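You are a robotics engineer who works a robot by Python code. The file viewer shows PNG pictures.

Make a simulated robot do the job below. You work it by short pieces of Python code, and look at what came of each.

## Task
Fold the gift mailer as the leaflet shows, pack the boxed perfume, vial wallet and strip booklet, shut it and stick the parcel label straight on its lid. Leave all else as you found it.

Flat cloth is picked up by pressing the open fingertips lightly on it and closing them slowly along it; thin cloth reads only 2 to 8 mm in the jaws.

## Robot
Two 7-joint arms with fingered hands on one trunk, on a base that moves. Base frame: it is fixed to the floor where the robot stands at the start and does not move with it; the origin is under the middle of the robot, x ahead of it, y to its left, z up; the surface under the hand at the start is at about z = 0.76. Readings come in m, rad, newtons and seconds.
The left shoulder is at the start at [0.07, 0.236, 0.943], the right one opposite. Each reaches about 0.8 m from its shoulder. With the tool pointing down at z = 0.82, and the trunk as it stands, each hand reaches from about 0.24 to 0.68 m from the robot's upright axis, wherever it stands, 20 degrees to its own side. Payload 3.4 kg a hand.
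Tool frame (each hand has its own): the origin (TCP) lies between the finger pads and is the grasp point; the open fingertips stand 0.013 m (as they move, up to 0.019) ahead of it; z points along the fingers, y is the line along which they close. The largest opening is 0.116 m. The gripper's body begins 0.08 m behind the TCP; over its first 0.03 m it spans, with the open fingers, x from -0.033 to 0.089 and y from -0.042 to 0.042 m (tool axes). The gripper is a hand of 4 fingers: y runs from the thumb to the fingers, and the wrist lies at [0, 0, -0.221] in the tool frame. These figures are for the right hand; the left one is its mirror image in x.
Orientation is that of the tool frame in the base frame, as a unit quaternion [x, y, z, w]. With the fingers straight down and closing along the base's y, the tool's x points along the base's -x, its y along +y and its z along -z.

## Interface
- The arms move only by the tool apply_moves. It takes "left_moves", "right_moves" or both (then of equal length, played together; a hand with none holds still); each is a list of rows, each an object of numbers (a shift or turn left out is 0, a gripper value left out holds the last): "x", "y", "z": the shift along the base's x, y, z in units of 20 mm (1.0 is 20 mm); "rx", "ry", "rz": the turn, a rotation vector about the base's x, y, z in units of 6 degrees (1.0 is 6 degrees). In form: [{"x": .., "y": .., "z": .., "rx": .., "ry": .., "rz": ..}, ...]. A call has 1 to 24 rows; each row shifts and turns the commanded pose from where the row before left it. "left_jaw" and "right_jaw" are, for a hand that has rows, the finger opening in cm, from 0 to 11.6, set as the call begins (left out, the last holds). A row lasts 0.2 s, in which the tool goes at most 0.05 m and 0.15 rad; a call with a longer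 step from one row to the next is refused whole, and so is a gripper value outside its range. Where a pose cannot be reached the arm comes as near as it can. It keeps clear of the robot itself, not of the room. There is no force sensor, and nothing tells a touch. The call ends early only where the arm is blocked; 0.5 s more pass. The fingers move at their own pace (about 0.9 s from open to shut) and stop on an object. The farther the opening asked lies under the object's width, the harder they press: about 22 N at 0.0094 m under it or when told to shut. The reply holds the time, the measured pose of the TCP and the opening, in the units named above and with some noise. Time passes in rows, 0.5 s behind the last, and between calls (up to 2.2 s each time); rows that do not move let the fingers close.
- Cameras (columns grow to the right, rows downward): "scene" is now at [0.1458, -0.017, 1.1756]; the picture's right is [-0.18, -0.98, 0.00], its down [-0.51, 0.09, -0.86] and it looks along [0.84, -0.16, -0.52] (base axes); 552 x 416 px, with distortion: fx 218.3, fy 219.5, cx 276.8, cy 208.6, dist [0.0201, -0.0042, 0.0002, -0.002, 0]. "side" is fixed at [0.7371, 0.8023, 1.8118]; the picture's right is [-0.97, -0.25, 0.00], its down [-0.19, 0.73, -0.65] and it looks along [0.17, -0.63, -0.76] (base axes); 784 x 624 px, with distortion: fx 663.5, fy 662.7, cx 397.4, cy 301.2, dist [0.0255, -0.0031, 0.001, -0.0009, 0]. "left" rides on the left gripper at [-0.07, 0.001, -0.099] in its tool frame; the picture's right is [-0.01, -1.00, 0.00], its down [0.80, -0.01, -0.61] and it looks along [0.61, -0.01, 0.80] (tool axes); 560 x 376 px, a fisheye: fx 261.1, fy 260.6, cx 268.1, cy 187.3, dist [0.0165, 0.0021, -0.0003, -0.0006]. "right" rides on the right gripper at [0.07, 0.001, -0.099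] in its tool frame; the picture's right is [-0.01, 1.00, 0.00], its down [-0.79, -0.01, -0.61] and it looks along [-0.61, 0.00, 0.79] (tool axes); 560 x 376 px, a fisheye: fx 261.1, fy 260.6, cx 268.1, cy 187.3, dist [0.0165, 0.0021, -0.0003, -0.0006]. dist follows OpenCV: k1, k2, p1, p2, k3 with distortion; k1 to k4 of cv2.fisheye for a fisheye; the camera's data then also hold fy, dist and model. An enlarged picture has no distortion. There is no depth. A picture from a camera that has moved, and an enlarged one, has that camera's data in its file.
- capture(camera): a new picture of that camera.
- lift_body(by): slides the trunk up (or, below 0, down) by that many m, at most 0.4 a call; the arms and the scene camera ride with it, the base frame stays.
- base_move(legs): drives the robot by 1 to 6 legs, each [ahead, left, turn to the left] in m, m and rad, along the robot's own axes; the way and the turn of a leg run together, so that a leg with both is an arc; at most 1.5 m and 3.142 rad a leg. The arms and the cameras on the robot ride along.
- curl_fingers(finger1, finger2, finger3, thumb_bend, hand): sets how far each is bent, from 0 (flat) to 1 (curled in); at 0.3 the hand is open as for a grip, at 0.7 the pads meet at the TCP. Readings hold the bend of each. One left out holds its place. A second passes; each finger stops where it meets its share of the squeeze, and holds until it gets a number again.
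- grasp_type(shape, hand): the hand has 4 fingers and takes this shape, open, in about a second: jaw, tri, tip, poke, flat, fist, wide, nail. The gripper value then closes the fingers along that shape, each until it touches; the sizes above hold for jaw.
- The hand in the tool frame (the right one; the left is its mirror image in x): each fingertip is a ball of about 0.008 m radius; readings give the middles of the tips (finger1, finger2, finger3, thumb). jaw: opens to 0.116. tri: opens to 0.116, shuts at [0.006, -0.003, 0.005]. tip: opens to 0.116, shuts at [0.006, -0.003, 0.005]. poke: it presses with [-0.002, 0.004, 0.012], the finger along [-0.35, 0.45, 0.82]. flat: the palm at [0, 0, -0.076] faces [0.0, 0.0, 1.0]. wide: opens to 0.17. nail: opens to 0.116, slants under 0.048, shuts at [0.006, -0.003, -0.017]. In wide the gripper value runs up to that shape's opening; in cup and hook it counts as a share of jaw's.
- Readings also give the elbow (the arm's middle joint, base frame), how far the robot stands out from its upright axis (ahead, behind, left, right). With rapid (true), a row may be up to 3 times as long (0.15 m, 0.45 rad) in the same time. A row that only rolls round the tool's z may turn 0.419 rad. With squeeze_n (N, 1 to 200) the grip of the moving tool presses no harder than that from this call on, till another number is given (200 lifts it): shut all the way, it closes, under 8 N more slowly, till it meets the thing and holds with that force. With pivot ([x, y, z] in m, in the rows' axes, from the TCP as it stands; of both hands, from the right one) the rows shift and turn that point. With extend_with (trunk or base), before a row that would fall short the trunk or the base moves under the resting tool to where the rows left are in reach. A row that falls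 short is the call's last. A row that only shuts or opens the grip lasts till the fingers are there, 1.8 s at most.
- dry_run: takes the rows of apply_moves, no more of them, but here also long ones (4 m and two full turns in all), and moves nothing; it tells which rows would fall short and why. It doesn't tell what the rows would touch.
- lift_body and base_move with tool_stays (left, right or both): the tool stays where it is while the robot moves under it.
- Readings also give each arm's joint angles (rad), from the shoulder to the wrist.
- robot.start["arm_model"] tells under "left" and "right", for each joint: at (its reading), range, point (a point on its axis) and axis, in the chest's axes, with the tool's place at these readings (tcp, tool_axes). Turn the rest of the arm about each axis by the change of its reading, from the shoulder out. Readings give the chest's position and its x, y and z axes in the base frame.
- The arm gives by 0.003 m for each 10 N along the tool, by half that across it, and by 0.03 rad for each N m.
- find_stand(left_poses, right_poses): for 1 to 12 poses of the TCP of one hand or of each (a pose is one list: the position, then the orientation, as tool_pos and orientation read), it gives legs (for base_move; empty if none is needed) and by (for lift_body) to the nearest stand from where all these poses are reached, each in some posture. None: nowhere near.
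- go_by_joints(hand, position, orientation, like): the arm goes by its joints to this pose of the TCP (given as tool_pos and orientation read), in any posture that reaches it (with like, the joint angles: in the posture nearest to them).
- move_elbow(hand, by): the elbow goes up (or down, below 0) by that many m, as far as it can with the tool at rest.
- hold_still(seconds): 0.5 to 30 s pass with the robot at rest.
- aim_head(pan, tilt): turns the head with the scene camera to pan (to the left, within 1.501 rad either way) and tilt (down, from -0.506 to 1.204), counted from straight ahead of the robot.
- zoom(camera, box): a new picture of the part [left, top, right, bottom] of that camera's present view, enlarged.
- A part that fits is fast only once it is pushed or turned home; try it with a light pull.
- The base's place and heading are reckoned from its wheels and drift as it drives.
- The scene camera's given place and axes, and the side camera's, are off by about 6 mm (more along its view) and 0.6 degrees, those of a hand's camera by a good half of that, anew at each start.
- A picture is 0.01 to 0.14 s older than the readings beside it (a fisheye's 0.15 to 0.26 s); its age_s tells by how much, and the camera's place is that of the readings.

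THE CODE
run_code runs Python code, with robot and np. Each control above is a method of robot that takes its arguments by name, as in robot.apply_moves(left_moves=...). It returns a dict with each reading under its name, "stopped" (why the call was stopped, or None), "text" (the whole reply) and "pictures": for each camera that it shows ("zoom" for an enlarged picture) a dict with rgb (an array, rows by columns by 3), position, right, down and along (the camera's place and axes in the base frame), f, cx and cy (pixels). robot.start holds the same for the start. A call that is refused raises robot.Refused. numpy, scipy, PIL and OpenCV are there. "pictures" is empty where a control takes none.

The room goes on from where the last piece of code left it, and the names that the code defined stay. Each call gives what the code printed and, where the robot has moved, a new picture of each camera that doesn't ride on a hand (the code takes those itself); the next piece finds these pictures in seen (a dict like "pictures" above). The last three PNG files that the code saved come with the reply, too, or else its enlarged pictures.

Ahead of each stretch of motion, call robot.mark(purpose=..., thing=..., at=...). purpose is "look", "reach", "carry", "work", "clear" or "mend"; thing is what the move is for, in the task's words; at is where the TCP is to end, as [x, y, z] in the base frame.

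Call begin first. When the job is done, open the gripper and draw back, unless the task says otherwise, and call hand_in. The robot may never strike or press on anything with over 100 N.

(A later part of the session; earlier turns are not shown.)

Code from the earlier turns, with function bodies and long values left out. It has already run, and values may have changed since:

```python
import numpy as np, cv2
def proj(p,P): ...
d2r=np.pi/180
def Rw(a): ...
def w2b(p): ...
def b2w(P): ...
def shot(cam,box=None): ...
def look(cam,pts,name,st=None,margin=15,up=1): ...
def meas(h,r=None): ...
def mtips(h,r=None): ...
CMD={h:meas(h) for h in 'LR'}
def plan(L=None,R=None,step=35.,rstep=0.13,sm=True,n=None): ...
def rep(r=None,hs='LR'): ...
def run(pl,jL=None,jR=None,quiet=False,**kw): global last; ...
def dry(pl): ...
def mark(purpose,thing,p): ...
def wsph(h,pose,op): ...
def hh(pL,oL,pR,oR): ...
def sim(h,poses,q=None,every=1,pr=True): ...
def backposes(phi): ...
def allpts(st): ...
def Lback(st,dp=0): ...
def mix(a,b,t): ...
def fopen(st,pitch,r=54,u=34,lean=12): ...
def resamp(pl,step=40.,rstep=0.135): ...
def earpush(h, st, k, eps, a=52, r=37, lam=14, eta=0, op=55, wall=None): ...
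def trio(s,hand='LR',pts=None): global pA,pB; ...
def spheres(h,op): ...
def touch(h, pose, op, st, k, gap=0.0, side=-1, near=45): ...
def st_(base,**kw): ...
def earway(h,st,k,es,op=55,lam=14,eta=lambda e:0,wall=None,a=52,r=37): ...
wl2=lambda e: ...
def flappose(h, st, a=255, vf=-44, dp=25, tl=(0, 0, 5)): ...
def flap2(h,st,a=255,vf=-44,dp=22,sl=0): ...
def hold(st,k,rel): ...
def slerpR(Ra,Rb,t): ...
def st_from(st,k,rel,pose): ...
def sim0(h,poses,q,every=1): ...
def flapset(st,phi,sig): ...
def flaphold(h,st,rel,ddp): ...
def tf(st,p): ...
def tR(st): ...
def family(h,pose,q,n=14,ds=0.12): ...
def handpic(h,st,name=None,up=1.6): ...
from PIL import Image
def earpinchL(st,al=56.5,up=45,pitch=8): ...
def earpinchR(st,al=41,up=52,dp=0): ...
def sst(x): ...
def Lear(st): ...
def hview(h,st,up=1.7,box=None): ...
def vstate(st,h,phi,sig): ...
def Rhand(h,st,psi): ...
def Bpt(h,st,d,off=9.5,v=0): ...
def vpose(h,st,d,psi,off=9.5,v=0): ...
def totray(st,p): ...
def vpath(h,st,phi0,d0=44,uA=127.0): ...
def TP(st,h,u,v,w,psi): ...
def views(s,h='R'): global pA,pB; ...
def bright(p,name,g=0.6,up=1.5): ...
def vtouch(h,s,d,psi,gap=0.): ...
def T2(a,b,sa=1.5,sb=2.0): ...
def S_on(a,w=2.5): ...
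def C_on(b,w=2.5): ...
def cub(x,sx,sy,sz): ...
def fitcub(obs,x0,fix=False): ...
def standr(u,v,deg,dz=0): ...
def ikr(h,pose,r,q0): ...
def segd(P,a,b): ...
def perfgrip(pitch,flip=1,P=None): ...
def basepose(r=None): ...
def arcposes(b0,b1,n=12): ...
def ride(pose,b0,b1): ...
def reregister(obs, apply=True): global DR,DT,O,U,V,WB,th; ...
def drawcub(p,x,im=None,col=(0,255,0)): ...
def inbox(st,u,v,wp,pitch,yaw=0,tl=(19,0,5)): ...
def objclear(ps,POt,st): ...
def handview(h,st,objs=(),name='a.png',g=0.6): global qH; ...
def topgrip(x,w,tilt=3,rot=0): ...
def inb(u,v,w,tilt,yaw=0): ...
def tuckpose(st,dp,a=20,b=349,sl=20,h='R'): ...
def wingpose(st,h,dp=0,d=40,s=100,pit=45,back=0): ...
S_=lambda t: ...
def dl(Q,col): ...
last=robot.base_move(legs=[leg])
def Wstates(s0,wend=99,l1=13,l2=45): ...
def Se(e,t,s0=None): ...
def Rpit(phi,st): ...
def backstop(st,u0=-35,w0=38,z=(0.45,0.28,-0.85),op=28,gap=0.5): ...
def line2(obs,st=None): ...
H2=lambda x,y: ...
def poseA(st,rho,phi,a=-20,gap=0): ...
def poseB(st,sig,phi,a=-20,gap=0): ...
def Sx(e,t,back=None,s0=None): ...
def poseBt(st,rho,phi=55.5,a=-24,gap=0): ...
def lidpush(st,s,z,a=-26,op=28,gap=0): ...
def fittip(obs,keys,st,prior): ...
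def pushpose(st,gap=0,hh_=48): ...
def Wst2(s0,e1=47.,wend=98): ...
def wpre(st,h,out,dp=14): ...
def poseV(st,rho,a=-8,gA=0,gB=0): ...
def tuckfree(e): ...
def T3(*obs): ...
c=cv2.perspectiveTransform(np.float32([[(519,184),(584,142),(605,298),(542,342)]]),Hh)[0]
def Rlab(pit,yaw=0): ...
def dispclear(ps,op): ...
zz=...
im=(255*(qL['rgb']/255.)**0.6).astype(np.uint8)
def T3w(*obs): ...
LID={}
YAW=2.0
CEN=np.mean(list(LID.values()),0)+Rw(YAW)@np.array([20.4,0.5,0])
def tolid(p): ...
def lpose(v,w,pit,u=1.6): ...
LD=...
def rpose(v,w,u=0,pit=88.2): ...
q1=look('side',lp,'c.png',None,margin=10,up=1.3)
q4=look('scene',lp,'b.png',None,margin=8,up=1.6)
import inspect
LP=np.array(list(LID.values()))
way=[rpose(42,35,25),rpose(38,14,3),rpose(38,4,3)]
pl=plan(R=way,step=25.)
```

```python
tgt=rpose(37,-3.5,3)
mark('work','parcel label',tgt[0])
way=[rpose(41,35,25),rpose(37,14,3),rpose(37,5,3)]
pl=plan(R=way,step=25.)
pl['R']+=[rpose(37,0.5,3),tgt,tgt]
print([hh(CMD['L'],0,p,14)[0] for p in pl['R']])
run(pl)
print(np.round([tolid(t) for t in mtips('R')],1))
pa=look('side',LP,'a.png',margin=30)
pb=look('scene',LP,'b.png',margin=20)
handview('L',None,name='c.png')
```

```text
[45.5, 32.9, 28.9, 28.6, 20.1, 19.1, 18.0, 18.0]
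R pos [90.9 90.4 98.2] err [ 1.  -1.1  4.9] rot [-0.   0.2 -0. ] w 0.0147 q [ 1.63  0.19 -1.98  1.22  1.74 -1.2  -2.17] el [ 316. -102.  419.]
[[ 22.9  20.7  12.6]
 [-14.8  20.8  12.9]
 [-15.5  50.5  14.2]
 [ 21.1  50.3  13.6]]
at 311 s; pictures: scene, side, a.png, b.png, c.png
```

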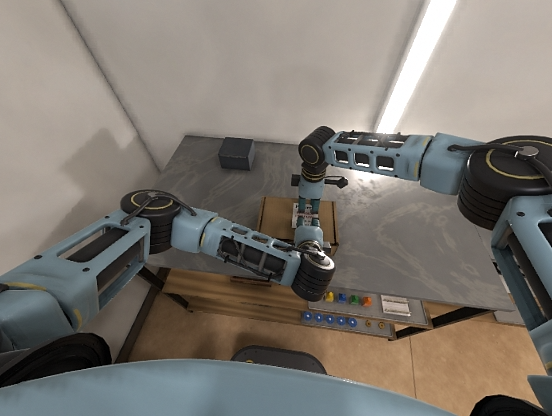

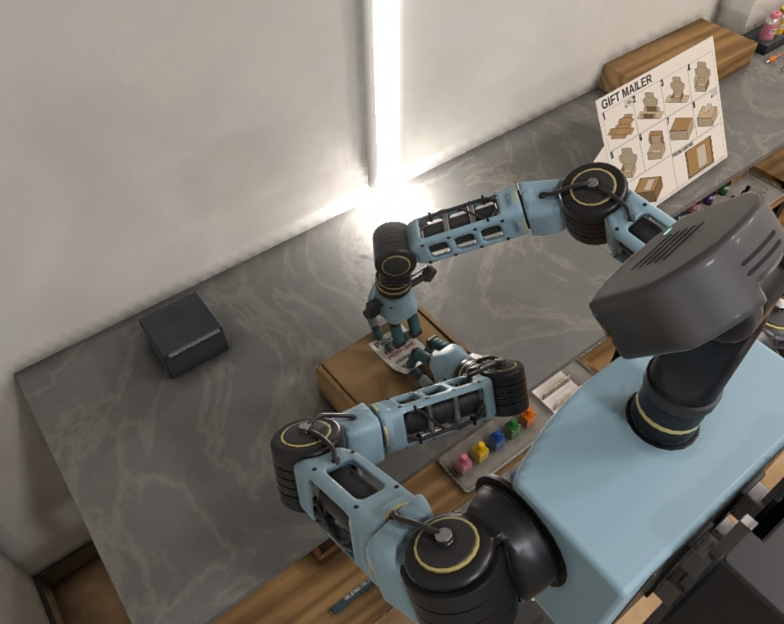

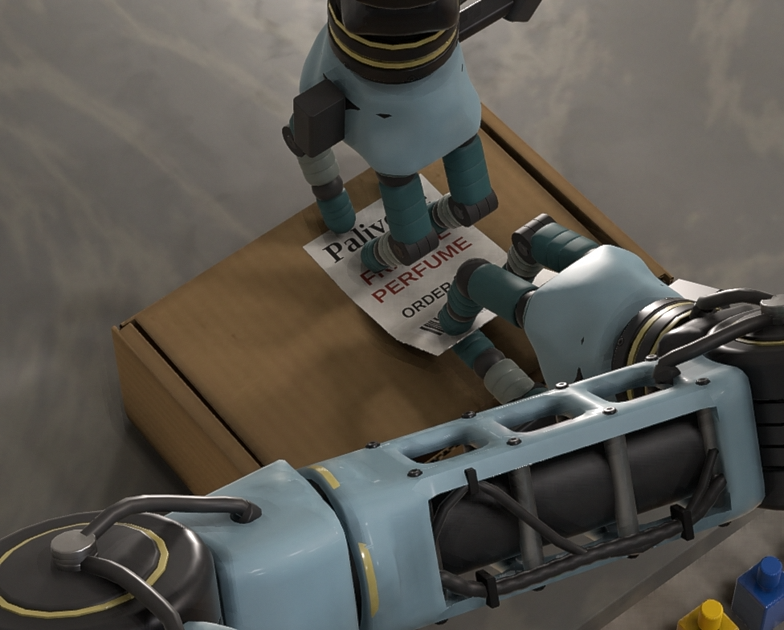

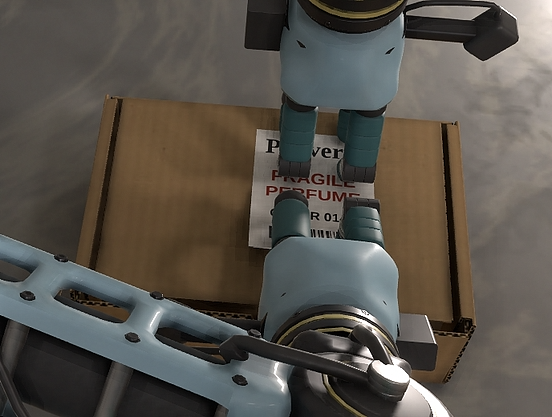

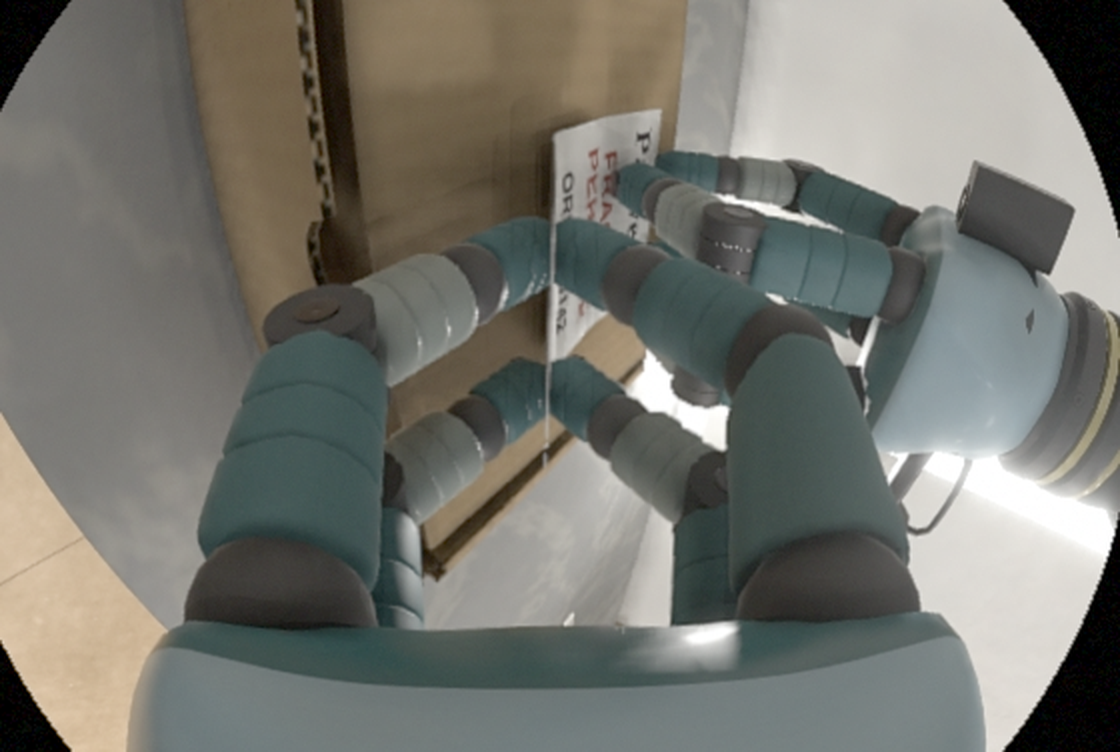

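```python
p0,R0=CMD['L']
bk=Rw(YAW)@np.array([0,-np.cos(24*d2r),np.sin(24*d2r)])
P1=(p0+bk*30,R0)
P2=(np.array([70,-36,150.]),Rlab(42,YAW))
P3=(np.array([0,-28,180.]),Rlab(54,YAW-4))
P4=(np.array([-110,5,190.]),Rlab(68,YAW-10))
rep()
pl=plan(L=[P1,P2,P3,P4],step=30.)
Q=sim('L',pl['L'])
d=dry(pl)
print([hh(p,20,CMD['R'],14)[0] for p in pl['L']])
```

```text
L pos [ 92.7   6.4 107.1] err [ 1.3 -1.9  0.3] rot [ 0.1 -0.1  0.1] w 0.0 q [ 1.12  0.17 -1.8   1.88  0.14 -1.7  -1.31] el [-199. -132.  293.]
R pos [90.9 90.4 98.2] err [ 1.  -1.1  4.9] rot [-0.   0.2 -0. ] w 0.0147 q [ 1.63  0.19 -1.98  1.22  1.74 -1.2  -2.17] el [ 316. -102.  419.]
0 [ 1.11  0.17 -1.79  1.97  0.15 -1.78 -1.31] m 0.23 el [-200. -132.  290.] 
1 [ 1.14  0.23 -1.73  2.08  0.24 -1.83 -1.34] m 0.18 el [-215. -130.  299.] 
2 [ 1.18  0.34 -1.66  2.19  0.38 -1.81 -1.38] m 0.19 el [-243. -129.  313.] 
3 [ 1.23  0.46 -1.6   2.27  0.52 -1.76 -1.44] m 0.25 el [-276. -134.  330.] 
4 [ 1.28  0.59 -1.56  2.31  0.65 -1.68 -1.52] m 0.20 el [-309. -144.  346.] 
5 [ 1.31  0.72 -1.52  2.33  0.78 -1.59 -1.63] m 0.18 el [-339. -159.  361.] 
6 [ 1.35  0.83 -1.49  2.32  0.9  -1.51 -1.75] m 0.19 el [-363. -176.  373.] 
7 [ 1.37  0.93 -1.48  2.29  1.02 -1.45 -1.89] m 0.22 el [-382. -194.  383.] 
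8 [ 1.39  1.01 -1.46  2.24  1.13 -1.42 -2.04] m 0.27 el [-396. -209.  390.] 
dry 9 every row is in reach
left fingertips at the last pose, as now bent (base frame): [[1.007, 0.316, 0.941], [0.98, 0.289, 0.941], [0.987, 0.282, 0.944], [1.014, 0.309, 0.944]]
[33.2, 51.8, 55.0, 57.8, 65.6, 79.3, 90.5, 106.6, 126.6]
at 311 s; pictures: scene, side
```

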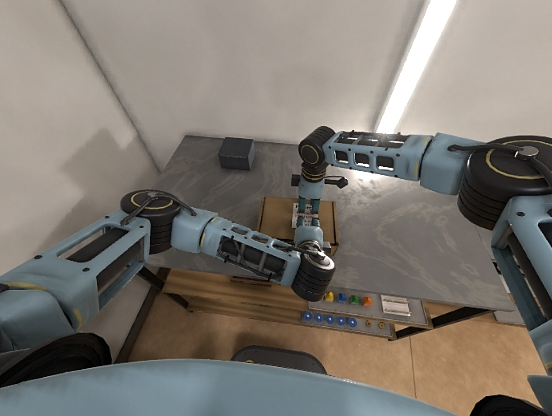

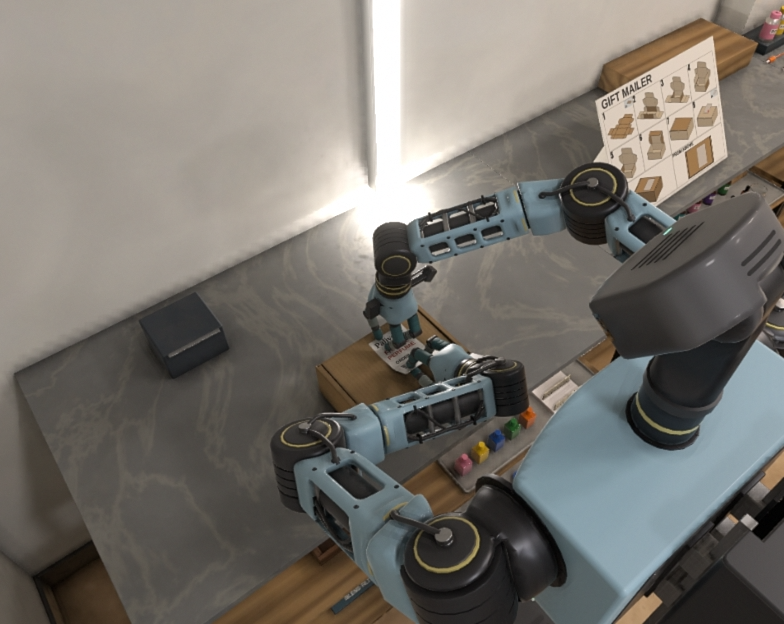

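```python
ps=shot('scene'); pd=shot('side')
def ray(p,xy):
    K=np.array([[p['f'],0,p['cx']],[0,p.get('fy',p['f']),p['cy']],[0,0,1.]])
    d=np.array(p['dist'],float) if p.get('model')=='radial' else np.zeros(5)
    n=cv2.undistortPoints(np.array([[xy]],float),K,d)[0,0]
    v=n[0]*np.array(p['right'])+n[1]*np.array(p['down'])+np.array(p['along'])
    return np.array(p['position']),v
def onz(p,xy,z):
    o,v=ray(p,xy); return b2w(o+v*(z-o[2])/v[2])
zt=w2b(np.array([0,0,2.5]))[2]
print('table BL',onz(ps,(186,135),zt),onz(pd,(15,372),zt))
print('baseboard',onz(ps,(128,357),0),onz(ps,(160,293),0))
```

```text
table BL [-484.2012  509.6551    2.5   ] [-487.061   511.1299    2.5   ]
baseboard [-717.2191 -342.322  -756.    ] [-699.0626  -20.3804 -756.    ]
at 311 s; pictures: none, as the robot has not moved
```

```python
P4=(np.array([-100,0,190.]),Rlab(66,YAW-10))
mark('clear','parcel label',P4[0])
pl=plan(L=[P1,P2,P3,P4],step=30.)
first=[CMD['L'],CMD['L'],(p0+bk*6,R0),(p0+bk*16,R0)]
pl['L']=first+pl['L']
print(np.round([p[0] for p in pl['L']],0))
run(pl,jL=0.9)
pa=look('side',LP,'a.png',margin=30)
pb=look('scene',LP,'b.png',margin=20)
```

```text
[[  91.    8.  107.]
 [  91.    8.  107.]
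 [  92.    3.  109.]
 [  92.   -6.  113.]
 [  90.  -16.  119.]
 [  78.  -30.  139.]
 [  56.  -33.  155.]
 [  31.  -32.  167.]
 [   5.  -27.  175.]
 [ -21.  -22.  181.]
 [ -47.  -15.  185.]
 [ -74.   -7.  187.]
 [-100.    0.  190.]]
L pos [-100.     0.6  188.8] err [ 0.   0.6 -1.2] rot [ 0.2 -0.2  0. ] w 0.0063 q [ 1.23  0.98 -1.31  2.28  1.03 -1.49 -2.02] el [-394. -210.  363.]
at 315 s; pictures: scene, side, a.png, b.png
```

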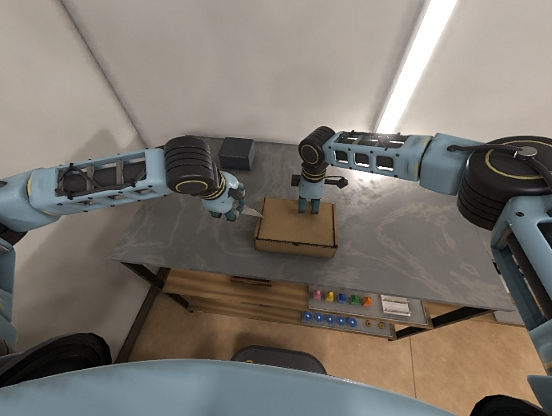

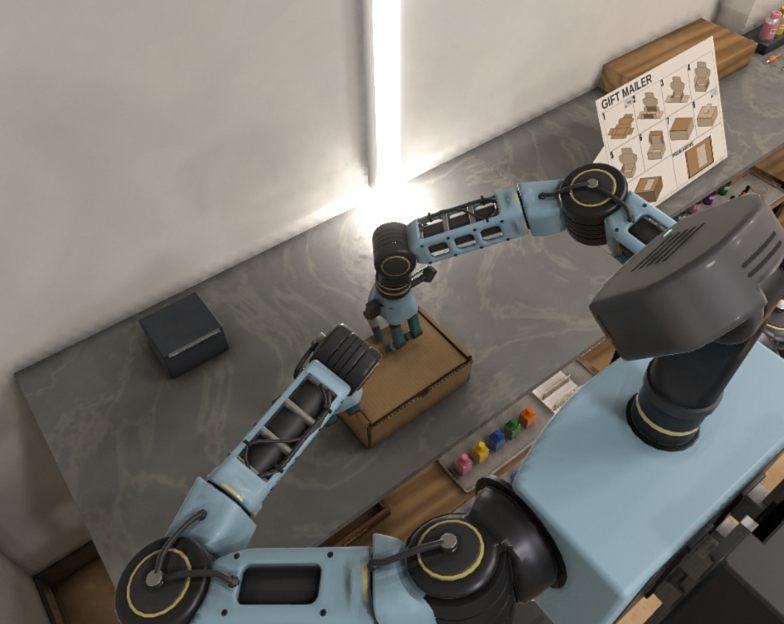

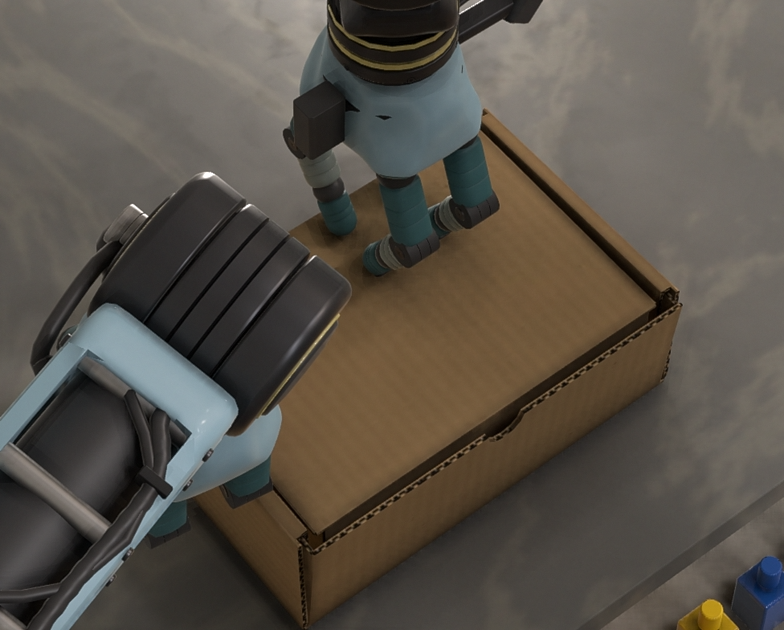

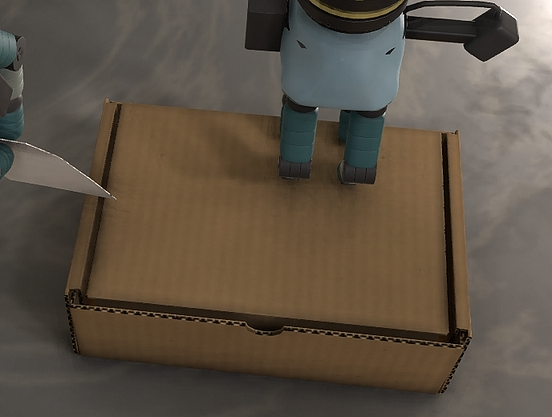

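```python
rep()
print(np.round(mtips('L'),1))
pts=np.array([[-160,-60,100],[-20,80,220],[-160,80,220],[-20,-60,100.]])
pb=look('scene',pts,'b.png',margin=10,up=2)
handview('L',None,name='c.png')
handview('R',None,name='a.png')
```

```text
L pos [-100.     0.6  188.8] err [ 0.   0.6 -1.2] rot [ 0.2 -0.2  0. ] w 0.0063 q [ 1.23  0.98 -1.31  2.28  1.03 -1.49 -2.02] el [-394. -210.  363.]
R pos [89.8 90.1 97.3] err [-0.  -1.4  4. ] rot [-0.1  0.  -0.1] w 0.0154 q [ 1.62  0.18 -1.98  1.21  1.74 -1.2  -2.18] el [315. -97. 418.]
[[-119.7   -3.1  181.9]
 [ -82.2   -7.6  182.1]
 [ -79.8    8.6  189.5]
 [-117.5   13.3  189.4]]
at 315 s; pictures: b.png, c.png, a.png
```

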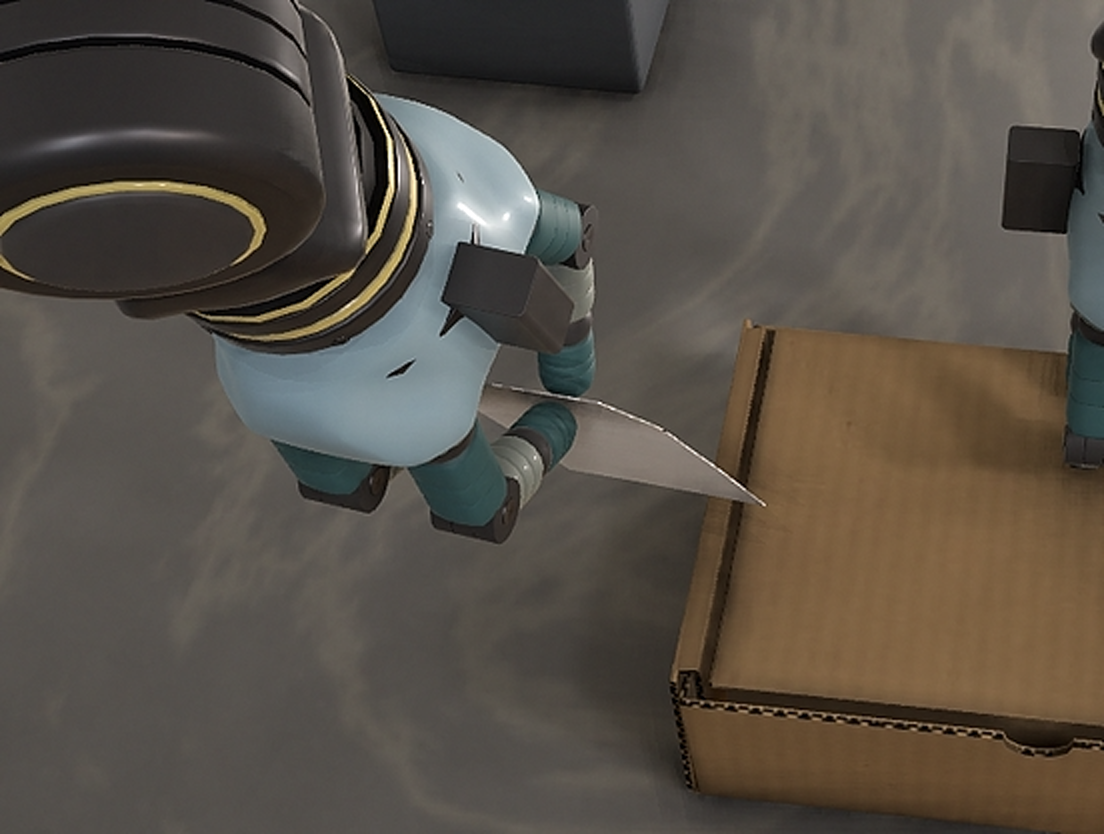

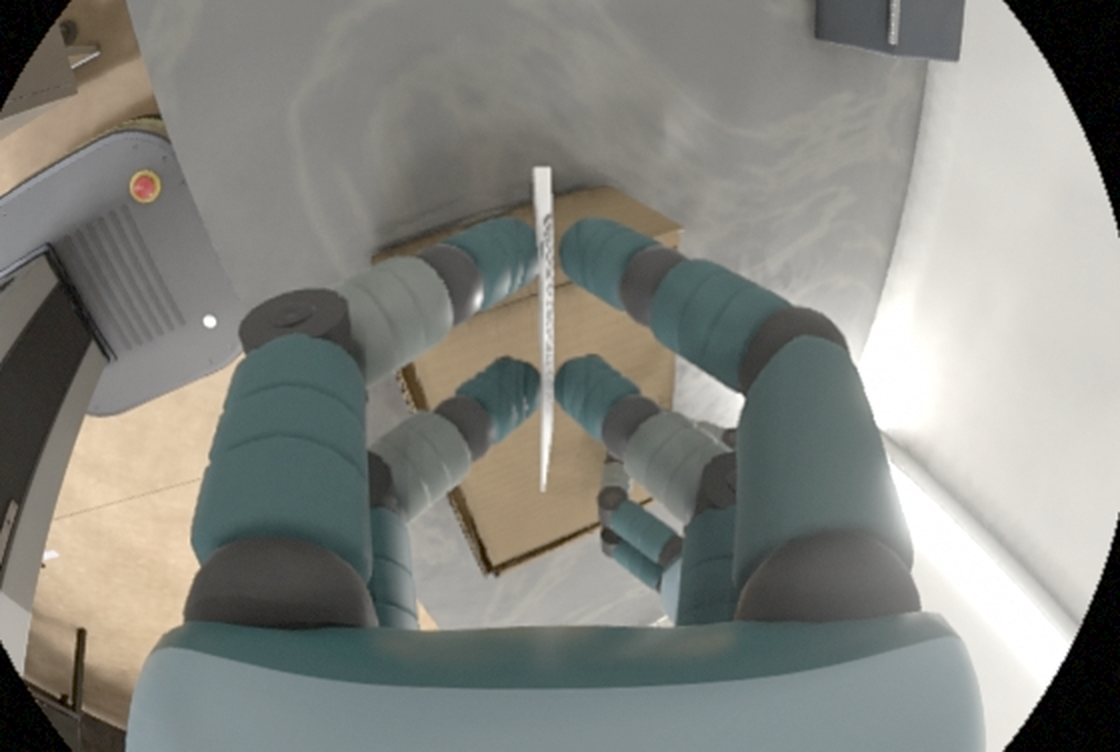

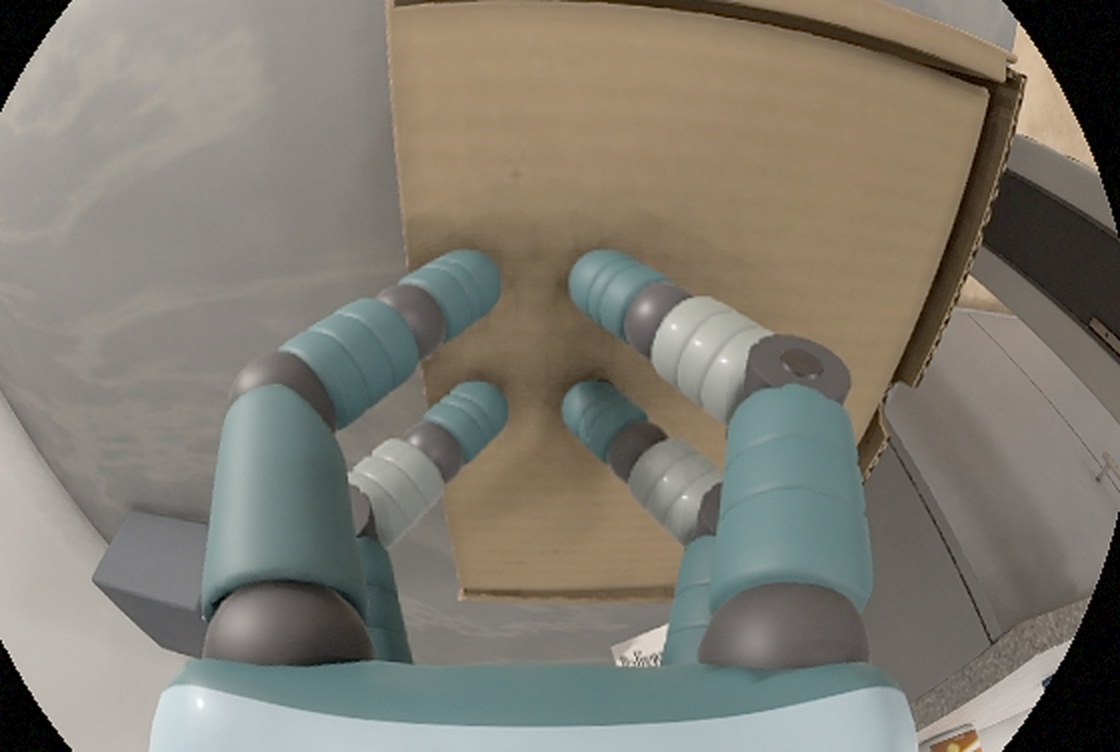

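```python
for p,R in LD:
    t=p+R@np.array([0,0,5.]); print(np.round(tolid(t),1), round(np.degrees(np.arcsin(-R[2,2])),1))
z=shot('left',[225,60,325,260]); Image.fromarray(z['rgb']).save('c.png')
qa=look('side',LP,'a.png',margin=20)
qb=look('scene',LP,'b.png',margin=10,up=2)
print(LID)
print(last['text'][:1500])
```

```text
[  1.6 -31.   69.5] 24.0
[  1.6 -28.2  61. ] 24.0
[  1.6 -31.   53. ] 26.0
[  1.6 -35.5  44. ] 29.0
[  1.6 -39.3  35. ] 32.0
[  1.6 -41.8  27. ] 34.5
[  1.6 -42.6  22.5] 36.0
{'BL': array([-40.3905, 122.4898,  83.3607]), 'BR': array([171.1312, 130.2575,  83.9989]), 'FR': array([175.325 , -15.4012,  79.1774]), 'FL': array([-34.9522, -22.554 ,  78.8013])}
clock: 315.4
left_tool_pos: [0.987, 0.2946, 0.9448]
left_orientation: [-0.369, 0.905, -0.195, 0.078]
left_width: 0.0063
left_shape: jaw
left_bend: [0.7, 0.7, 0.69, 0.68]
left_fingertips: [[-0.019, 0.0086, 0.0036], [0.0187, 0.0079, 0.0038], [0.0189, -0.0101, 0.0038], [-0.0191, -0.0096, 0.0036]]
left_joint angles: [1.23, 0.977, -1.306, 2.279, 1.035, -1.491, -2.019]
left_elbow: [0.9999, 0.6558, 1.1187]
right_tool_pos: [0.9417, 0.0897, 0.8533]
right_orientation: [-0.455, 0.89, -0.013, 0.007]
right_width: 0.0154
right_shape: jaw
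right_bend: [0.65, 0.65, 0.65, 0.64]
right_fingertips: [[0.0188, 0.0156, 0.005], [-0.0191, 0.015, 0.0057], [-0.019, -0.0152, 0.005], [0.0192, -0.0151, 0.0043]]
right_joint angles: [1.625, 0.185, -1.981, 1.213, 1.745, -1.199, -2.178]
right_elbow: [0.6555, 0.0259, 1.1739]
left joints allow a turn about the tool's z of: [1.047, -5.585]
trunk travel left (down, up): [-0.678, 0.262]
robot x, y, heading: [0.5385, 0.4417, -0.651]
stands out: [0.589, 0.263, 0.514, 0.335]
chest position: [0.5396, 0.4425, 1.1729]
chest axes: [[0.7947, -0.6071, -0.0011], [0.6071, 0.7947, -0.0004], [0.0011, -0.0003, 1.0]]
head pan, tilt: [0.12, 0.92]
at 315 s; pictures: c.png, a.png, b.png
```

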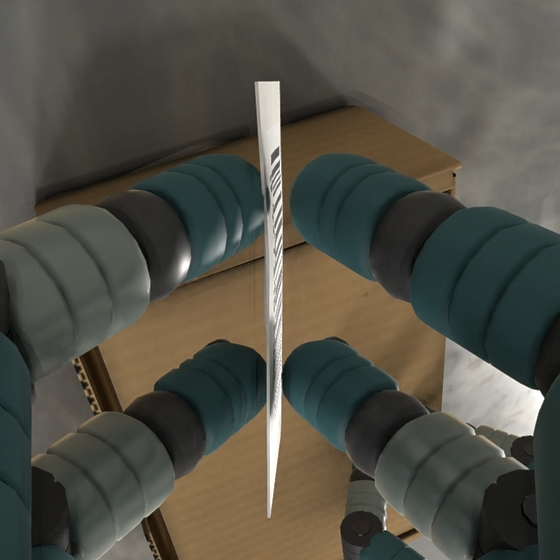

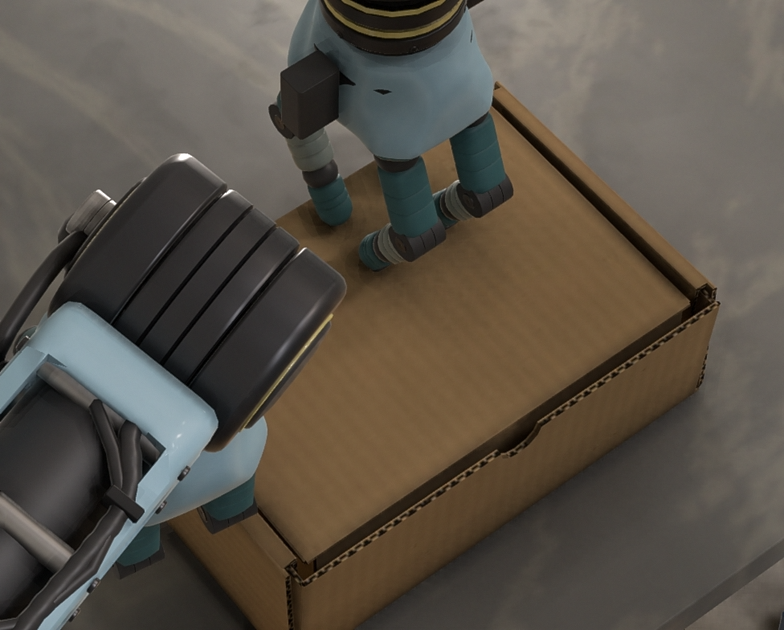

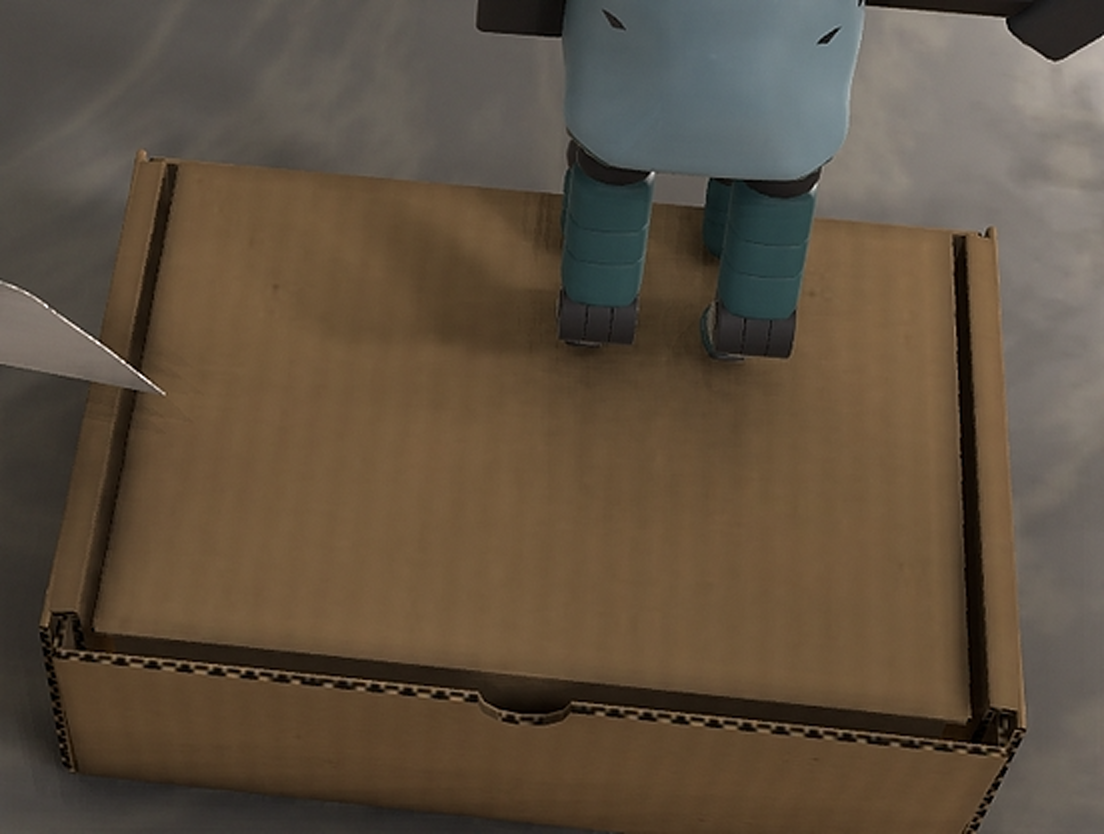

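```python
def onw(p,xy,w): return onz(p,xy,w2b(np.array([0,0,w]))[2])
ob={'BL':(178,165),'BR':(953,234),'FR':(969,721),'FL':(95,632)}
oa={'BR':(493,112),'FR':(689,300),'FL':(311,560)}
for k in ob:
    print(k,np.round(onw(qb,ob[k],LID[k][2]),1), np.round(onw(qa,oa[k],LID[k][2]),1) if k in oa else '', T3w((qa,oa[k]),(qb,ob[k])) if k in oa else '')
# label corners in the earlier scene zoom (pb)
print(pb['rgb'].shape)
im=pb['rgb'][330:560,440:800]; Image.fromarray(im).resize((1440,920),Image.LANCZOS).save('a.png')
zr=shot('right'); print(zr['rgb'].shape)
c=proj(zr,w2b(np.array([-95,25,130.])))[0]; print(c)
zz=shot('right',[c[0]-60,min(c[1]+40,376)-80,c[0]+60,min(c[1]+40,376)]); Image.fromarray(zz['rgb']).save('b.png')
```

```text
BL [-41.7 115.8  83.4]  
Traceback (most recent call last):
  File "code247", line 5, in <module>
    print(k,np.round(onw(qb,ob[k],LID[k][2]),1), np.round(onw(qa,oa[k],LID[k][2]),1) if k in oa else '', T3w((qa,oa[k]),(qb,ob[k])) if k in oa else '')
                                                                                                         ~~~^^^^^^^^^^^^^^^^^^^^^^^
  File "code231", line 2, in T3w
    x,r=tri(list(obs)); return b2w(x),r
        ~~~^^^^^^^^^^^
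  File "code5", line 33, in tri
    d=ray(p,uv[0],uv[1])[0]; o=np.array(p['position']); M=np.eye(3)-np.outer(d,d); A+=M; b+=M@o; L.append((M,o))
      ~~~^^^^^^^^^^^^^^^
TypeError: ray() takes 2 positional arguments but 3 were given
at 315 s; pictures: none, as the robot has not moved
```

```python
import linecache,re
found={}
for i in range(1,250):
    src=''.join(linecache.getlines('code%d'%i))
    for nm in ('ray','onz','onw'):
        if re.search(r'^def %s\('%nm,src,re.M): found.setdefault(nm,[]).append(i)
print(found)
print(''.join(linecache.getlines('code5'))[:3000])
```

```text
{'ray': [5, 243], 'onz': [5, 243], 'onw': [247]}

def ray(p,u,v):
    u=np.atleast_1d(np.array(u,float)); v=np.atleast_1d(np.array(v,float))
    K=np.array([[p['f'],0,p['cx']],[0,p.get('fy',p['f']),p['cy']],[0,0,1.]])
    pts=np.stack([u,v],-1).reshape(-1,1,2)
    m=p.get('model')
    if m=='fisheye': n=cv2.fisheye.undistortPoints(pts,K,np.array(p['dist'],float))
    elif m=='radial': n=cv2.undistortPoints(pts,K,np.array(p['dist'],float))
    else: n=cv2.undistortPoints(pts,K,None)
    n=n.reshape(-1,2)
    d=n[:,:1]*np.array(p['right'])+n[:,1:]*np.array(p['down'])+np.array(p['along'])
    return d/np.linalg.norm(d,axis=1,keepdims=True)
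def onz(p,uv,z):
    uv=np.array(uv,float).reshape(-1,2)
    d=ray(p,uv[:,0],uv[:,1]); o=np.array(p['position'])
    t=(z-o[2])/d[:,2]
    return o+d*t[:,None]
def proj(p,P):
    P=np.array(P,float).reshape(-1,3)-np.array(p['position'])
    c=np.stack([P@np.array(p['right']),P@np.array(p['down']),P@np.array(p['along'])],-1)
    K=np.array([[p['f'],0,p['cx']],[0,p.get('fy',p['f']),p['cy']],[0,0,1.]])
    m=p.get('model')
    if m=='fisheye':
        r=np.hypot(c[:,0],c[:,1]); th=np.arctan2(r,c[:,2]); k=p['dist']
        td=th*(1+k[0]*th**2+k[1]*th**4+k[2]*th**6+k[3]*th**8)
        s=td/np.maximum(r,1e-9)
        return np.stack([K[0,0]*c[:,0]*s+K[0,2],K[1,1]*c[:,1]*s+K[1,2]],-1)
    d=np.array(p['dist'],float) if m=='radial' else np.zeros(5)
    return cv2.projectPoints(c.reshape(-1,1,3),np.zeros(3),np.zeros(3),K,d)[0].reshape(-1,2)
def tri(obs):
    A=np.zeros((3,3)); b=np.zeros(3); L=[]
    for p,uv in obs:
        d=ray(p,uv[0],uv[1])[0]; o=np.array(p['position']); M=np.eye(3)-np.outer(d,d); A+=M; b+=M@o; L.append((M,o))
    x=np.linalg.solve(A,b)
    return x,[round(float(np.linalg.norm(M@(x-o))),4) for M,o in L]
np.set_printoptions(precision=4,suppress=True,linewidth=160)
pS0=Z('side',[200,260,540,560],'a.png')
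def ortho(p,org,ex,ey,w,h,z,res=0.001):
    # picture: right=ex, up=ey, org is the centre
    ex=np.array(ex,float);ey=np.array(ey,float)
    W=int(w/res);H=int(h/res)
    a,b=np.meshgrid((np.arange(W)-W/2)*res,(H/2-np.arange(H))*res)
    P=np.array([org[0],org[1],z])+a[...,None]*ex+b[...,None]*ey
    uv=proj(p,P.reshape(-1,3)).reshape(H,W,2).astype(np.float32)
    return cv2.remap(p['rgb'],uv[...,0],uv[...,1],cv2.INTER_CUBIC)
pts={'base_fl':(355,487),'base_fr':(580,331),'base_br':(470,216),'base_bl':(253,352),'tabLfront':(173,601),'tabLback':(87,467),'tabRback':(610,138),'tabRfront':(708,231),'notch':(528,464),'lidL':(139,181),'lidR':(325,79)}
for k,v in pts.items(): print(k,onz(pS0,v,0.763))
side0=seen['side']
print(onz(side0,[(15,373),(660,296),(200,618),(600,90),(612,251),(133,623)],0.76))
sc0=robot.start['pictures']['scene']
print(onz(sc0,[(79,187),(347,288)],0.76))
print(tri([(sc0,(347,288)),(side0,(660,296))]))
at 315 s; pictures: none, as the robot has not moved
```

```python
src=''.join(linecache.getlines('code5')); exec(src[:src.index('def proj(')])
def onw(p,xy,w): return b2w(onz(p,xy,w2b(np.array([0,0,w]))[2])[0])
for k in ob:
    print(k,np.round(onw(qb,ob[k],LID[k][2]),1), np.round(onw(qa,oa[k],LID[k][2]),1) if k in oa else '', T3w((qa,oa[k]),(qb,ob[k])) if k in oa else '')
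im=pb['rgb'][330:560,440:800]; Image.fromarray(im).resize((1440,920),Image.LANCZOS).save('a.png')
zr=shot('right')
c=proj(zr,w2b(np.array([-95,25,130.])))[0]; print(c)
zz=shot('right',[c[0]-60,min(c[1]+40,376)-80,c[0]+60,min(c[1]+40,376)]); Image.fromarray(zz['rgb']).save('b.png')
```

```text
BL [-41.7 115.8  83.4]  
BR [169.7 118.6  84. ] [167.1 109.9  84. ] (array([166.6395, 109.9743,  89.5753]), [0.0034, 0.0034])
FR [171.1 -25.9  79.2] [171.6 -23.6  79.2] (array([171.5563, -24.3488,  78.4784]), [0.001, 0.001])
FL [-39.  -28.9  78.8] [-37.2 -28.5  78.8] (array([-38.3734, -30.5506,  82.3648]), [0.0002, 0.0002])
[328.9007 358.7554]
at 315 s; pictures: a.png, b.png
```

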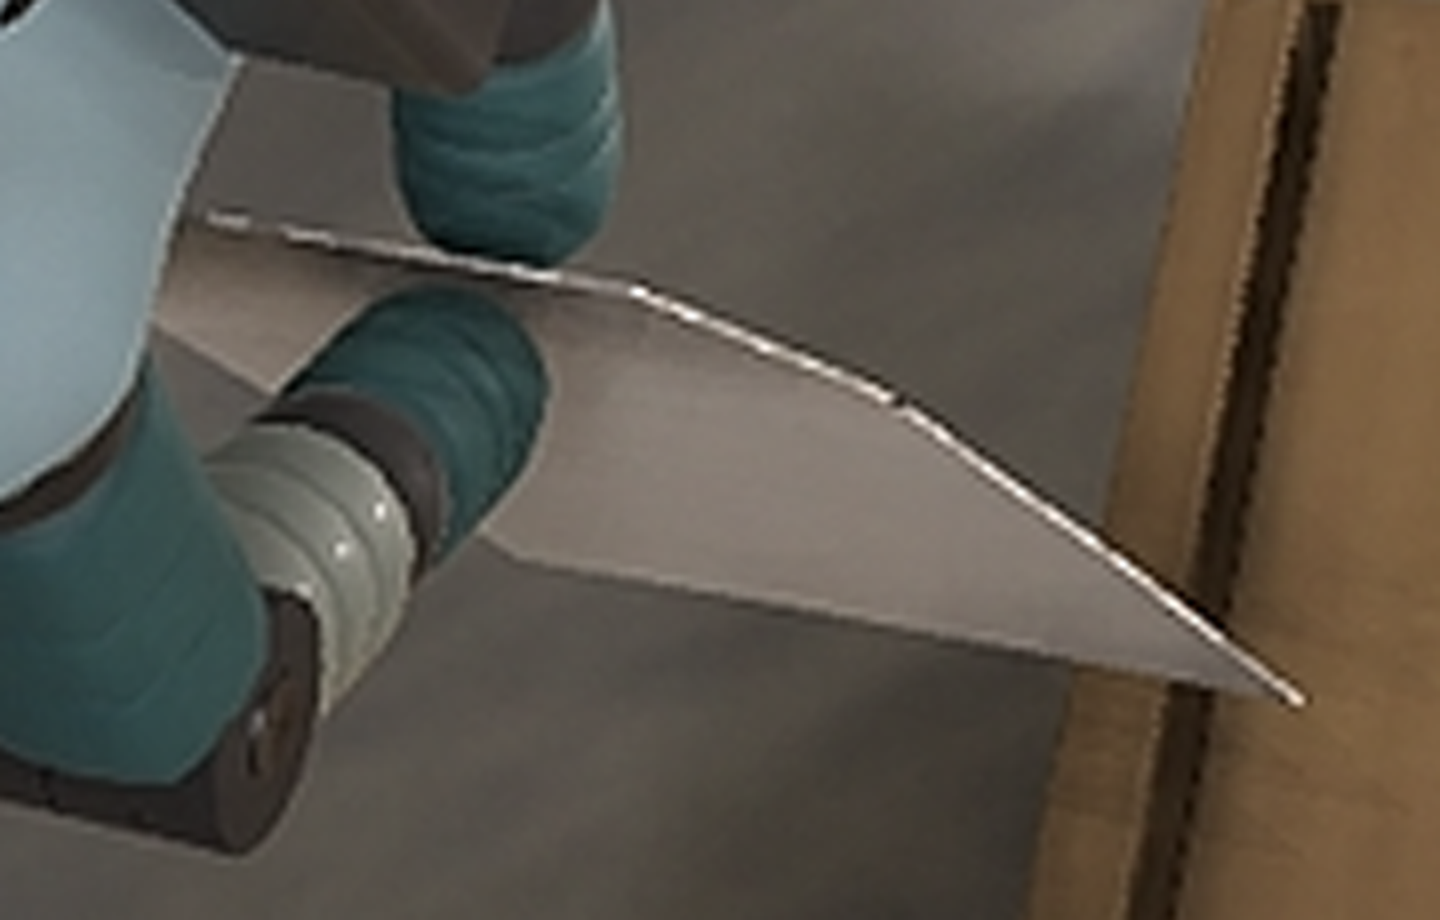

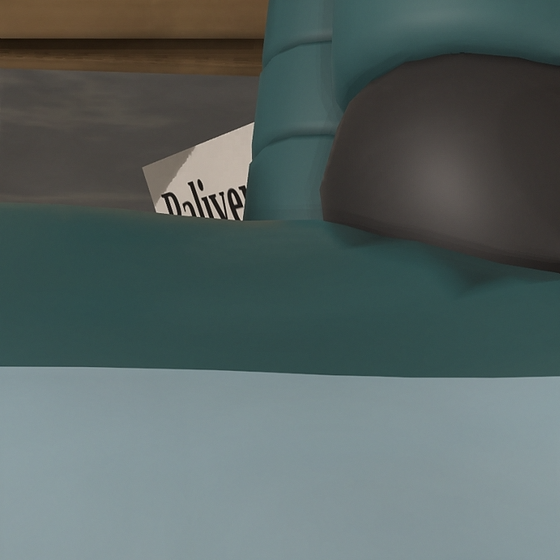

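```python
pm,Rm=meas('L')
def ontool(p,xy,y=0.):
    o=b2w(np.array(p['position'])); e=b2w(np.array(p['position'])+0.1*ray(p,xy[0],xy[1])[0])-o
    o=Rm.T@(o-pm); e=Rm.T@e
    return o+e*(y-o[1])/e[1]
for nm,xy in (('NR',(598,402)),('kink',(664,430.5)),('FR',(766.2,505.8)),('FL',(570,470))):
    print(nm,[np.round(ontool(pb,xy,y),1) for y in (-1,3,7)])
# far-left corner from two views
x,r=T3w((pb,(570,470)),(zz,(143,167))); print('FL tri',np.round(Rm.T@(x-pm),1),r)
x,r=T3w((pb,(598,402)),(z,(269,517))); print('NR tri',np.round(Rm.T@(x-pm),1),r)
NL={k:onw(qb,ob[k],LID[k][2]) for k in ob}
yaw=np.degrees(np.mean([np.arctan2(*(NL['BR']-NL['BL'])[[1,0]]),np.arctan2(*(NL['FR']-NL['FL'])[[1,0]]),-np.arctan2(*(NL['BR']-NL['FR'])[[0,1]]),-np.arctan2(*(NL['BL']-NL['FL'])[[0,1]])]))
print(yaw,np.mean(list(NL.values()),0))
```

```text
NR [array([30.7, -1. ,  1.6]), array([ 37.4,   3. , -19.6]), array([ 44.1,   7. , -40.7])]
kink [array([45.6, -1. , 23. ]), array([51.7,  3. ,  1. ]), array([ 57.8,   7. , -21.1])]
FR [array([ 60.2,  -1. , 121. ]), array([65.7,  3. , 95. ]), array([71.2,  7. , 69. ])]
FL [array([-16.7,  -1. , 141.2]), array([ -8.1,   3. , 114.4]), array([ 0.6,  7. , 87.5])]
FL tri [ -7.6   2.5 110.9] [0.0011, 0.0011]
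NR tri [ 36.8   2.6 -17.7] [0.0, 0.0]
0.8007013227216254 [65.0451 44.9202 81.3346]
at 315 s; pictures: none, as the robot has not moved
```

```python
CEN_old,YAW_old=CEN.copy(),YAW
c_old=np.mean(list(LID.values()),0)
LID=NL; LP=np.array(list(LID.values())); YAW=0.8
CEN=np.mean(LP,0)+Rw(YAW)@np.array([20.3,0.5,0]); print(CEN)
PHI=14.; NN=np.array([-0.3,0,-8.4])
def lpose2(v,w,pit,u=0.):
    Rv=Rlab(pit,YAW); c,s=np.cos(PHI*d2r),np.sin(PHI*d2r)
    M=np.array([[c,0,s],[0,1,0],[-s,0,c]])   # label axes in the tool
    R=Rv@M.T; g=NN+13.4*M[:,2]
    return (CEN+Rw(YAW)@np.array([u,v,w])-R@g,R)
def lidclear(h,pose,op):
    c,r,lab=wsph(h,pose,op); q=np.array([tolid(x) for x in c])
    top=0.033*q[:,1]
    top=np.where(q[:,1]<-74,2.0,top)
    dv=np.maximum(-84-q[:,1],0); d=np.hypot(np.maximum(q[:,2]-top,0),dv)-r
    i=d.argmin(); return round(float(d[i]),1),str(lab[i]),np.round(q[i])
for pit,w,v in ((36,22.5,-38.9),(40,27,-36.8),(44,31,-34.7),(48,35,-32.5)):
    P=lpose2(v,w,pit)
    print(pit,[lidclear('L',P,op) for op in (20,26)])
    print('   ',[(op,rv,ro,rp,hh(P,op,rpose(rv,1,0,rp),ro)[0]) for op in (26,) for rv,ro,rp in ((40,14,88.2),(45,0,88.2),(45,0,96),(45,0,100))])
```

```text
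[85.3362 45.7036 81.3346]
36 [(-3.0, 'fing', array([ 23., -82.,   8.])), (-4.7, 'fing', array([ 21., -75.,   6.]))]
    [(26, 40, 14, 88.2, 7.0), (26, 45, 0, 88.2, 14.4), (26, 45, 0, 96, 22.3), (26, 45, 0, 100, 26.5)]
40 [(4.5, 'fing', array([ 23., -81.,  16.])), (2.5, 'tip', array([ 15., -46.,   9.]))]
    [(26, 40, 14, 88.2, 2.9), (26, 45, 0, 88.2, 10.5), (26, 45, 0, 96, 18.3), (26, 45, 0, 100, 22.4)]
44 [(9.1, 'nail', array([ 14., -39.,  11.])), (6.9, 'nail', array([ 14., -41.,   9.]))]
    [(26, 40, 14, 88.2, -1.0), (26, 45, 0, 88.2, 7.0), (26, 45, 0, 96, 14.6), (26, 45, 0, 100, 18.7)]
48 [(13.4, 'nail', array([ 14., -38.,  15.])), (11.4, 'nail', array([ 14., -40.,  13.]))]
    [(26, 40, 14, 88.2, -4.6), (26, 45, 0, 88.2, 3.7), (26, 45, 0, 96, 11.0), (26, 45, 0, 100, 15.0)]
at 315 s; pictures: none, as the robot has not moved
```

```python
HOV=lpose2(-28,72,24)
RW=rpose(50,55,90,95)
m1=(np.array([-60,0,196.]),slerpR(CMD['L'][1],HOV[1],0.4)); m2=(np.array([20,5,180.]),slerpR(CMD['L'][1],HOV[1],0.85))
plL=plan(L=[m1,m2,HOV],step=25.,rstep=0.10)['L']
n=len(plL)+3
plR=plan(R=[rpose(38,18,6,89),rpose(44,45,45,92),RW],step=20.)['R']
plR=plR+[plR[-1]]*(n-len(plR))
pl={'L':[CMD['L']]*3+plL,'R':plR}
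for a,b in zip(pl['L'],pl['R']):
    p,R=a; f=[p+R@np.array(x) for x in ((65.7,15,95),(-8,15,111))]
    print(np.round(p),np.round(b[0]),hh(a,0,b,14)[0],np.round(f[0]),np.round(f[1]))
Q=sim('L',pl['L'],every=3)
d=dry(pl)
```

```text
[-100.    0.  190.] [ 93.  86. 111.] 121.4 [-31.  16.  97.] [-104.   32.   82.]
[-100.    0.  190.] [105.  86. 125.] 134.3 [-31.  16.  97.] [-104.   32.   82.]
[-100.    0.  190.] [121.  89. 135.] 151.1 [-31.  16.  97.] [-104.   32.   82.]
[-88.   0. 192.] [138.  92. 143.] 159.6 [-22.  26. 100.] [-95.  41.  88.]
[-77.   0. 193.] [156.  95. 148.] 168.8 [-13.  36. 103.] [-86.  50.  93.]
[-63.   0. 194.] [175.  98. 152.] 176.6 [ -2.  47. 106.] [-76.  58.  99.]
[-46.   1. 192.] [175.  98. 152.] 163.0 [ 11.  57. 108.] [-63.  66. 103.]
[-27.   2. 189.] [175.  98. 152.] 148.1 [ 27.  67. 110.] [-48.  74. 106.]
[ -6.   3. 185.] [175.  98. 152.] 132.6 [ 44.  77. 111.] [-31.  81. 108.]
[ 17.   5. 179.] [175.  98. 152.] 110.3 [ 63.  87. 110.] [-12.  88. 109.]
[ 40.   8. 172.] [175.  98. 152.] 88.6 [ 83.  94. 108.] [  8.  94. 108.]
[ 62.  10. 164.] [175.  98. 152.] 68.3 [103. 100. 103.] [ 28.  99. 104.]
[ 84.  13. 155.] [175.  98. 152.] 50.2 [124. 106.  98.] [ 48. 103.  99.]
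0 [ 1.25  0.98 -1.32  2.27  1.04 -1.48 -2.02] m 0.24 el [-392. -209.  368.] 
3 [ 1.29  0.94 -1.4   2.32  0.92 -1.5  -1.89] m 0.20 el [-384. -199.  370.] 
6 [ 1.31  0.7  -1.59  2.34  0.54 -1.7  -1.56] m 0.17 el [-334. -157.  358.] 
9 [ 1.3   0.31 -1.79  2.12  0.27 -1.93 -1.31] m 0.07 el [-237. -120.  339.] 
12 [ 1.22 -0.01 -1.87  1.76  0.16 -1.99 -1.23] m 0.02 el [-150. -123.  316.] 
dry 13 every row is in reach
left fingertips at the last pose, as now bent (base frame): [[0.891, 0.16, 0.904], [0.875, 0.126, 0.901], [0.882, 0.121, 0.917], [0.898, 0.155, 0.92]]
right fingertips at the last pose, as now bent (base frame): [[0.871, 0.012, 0.905], [0.895, 0.042, 0.905], [0.918, 0.024, 0.903], [0.896, -0.006, 0.904]]
at 315 s; pictures: scene, side
```

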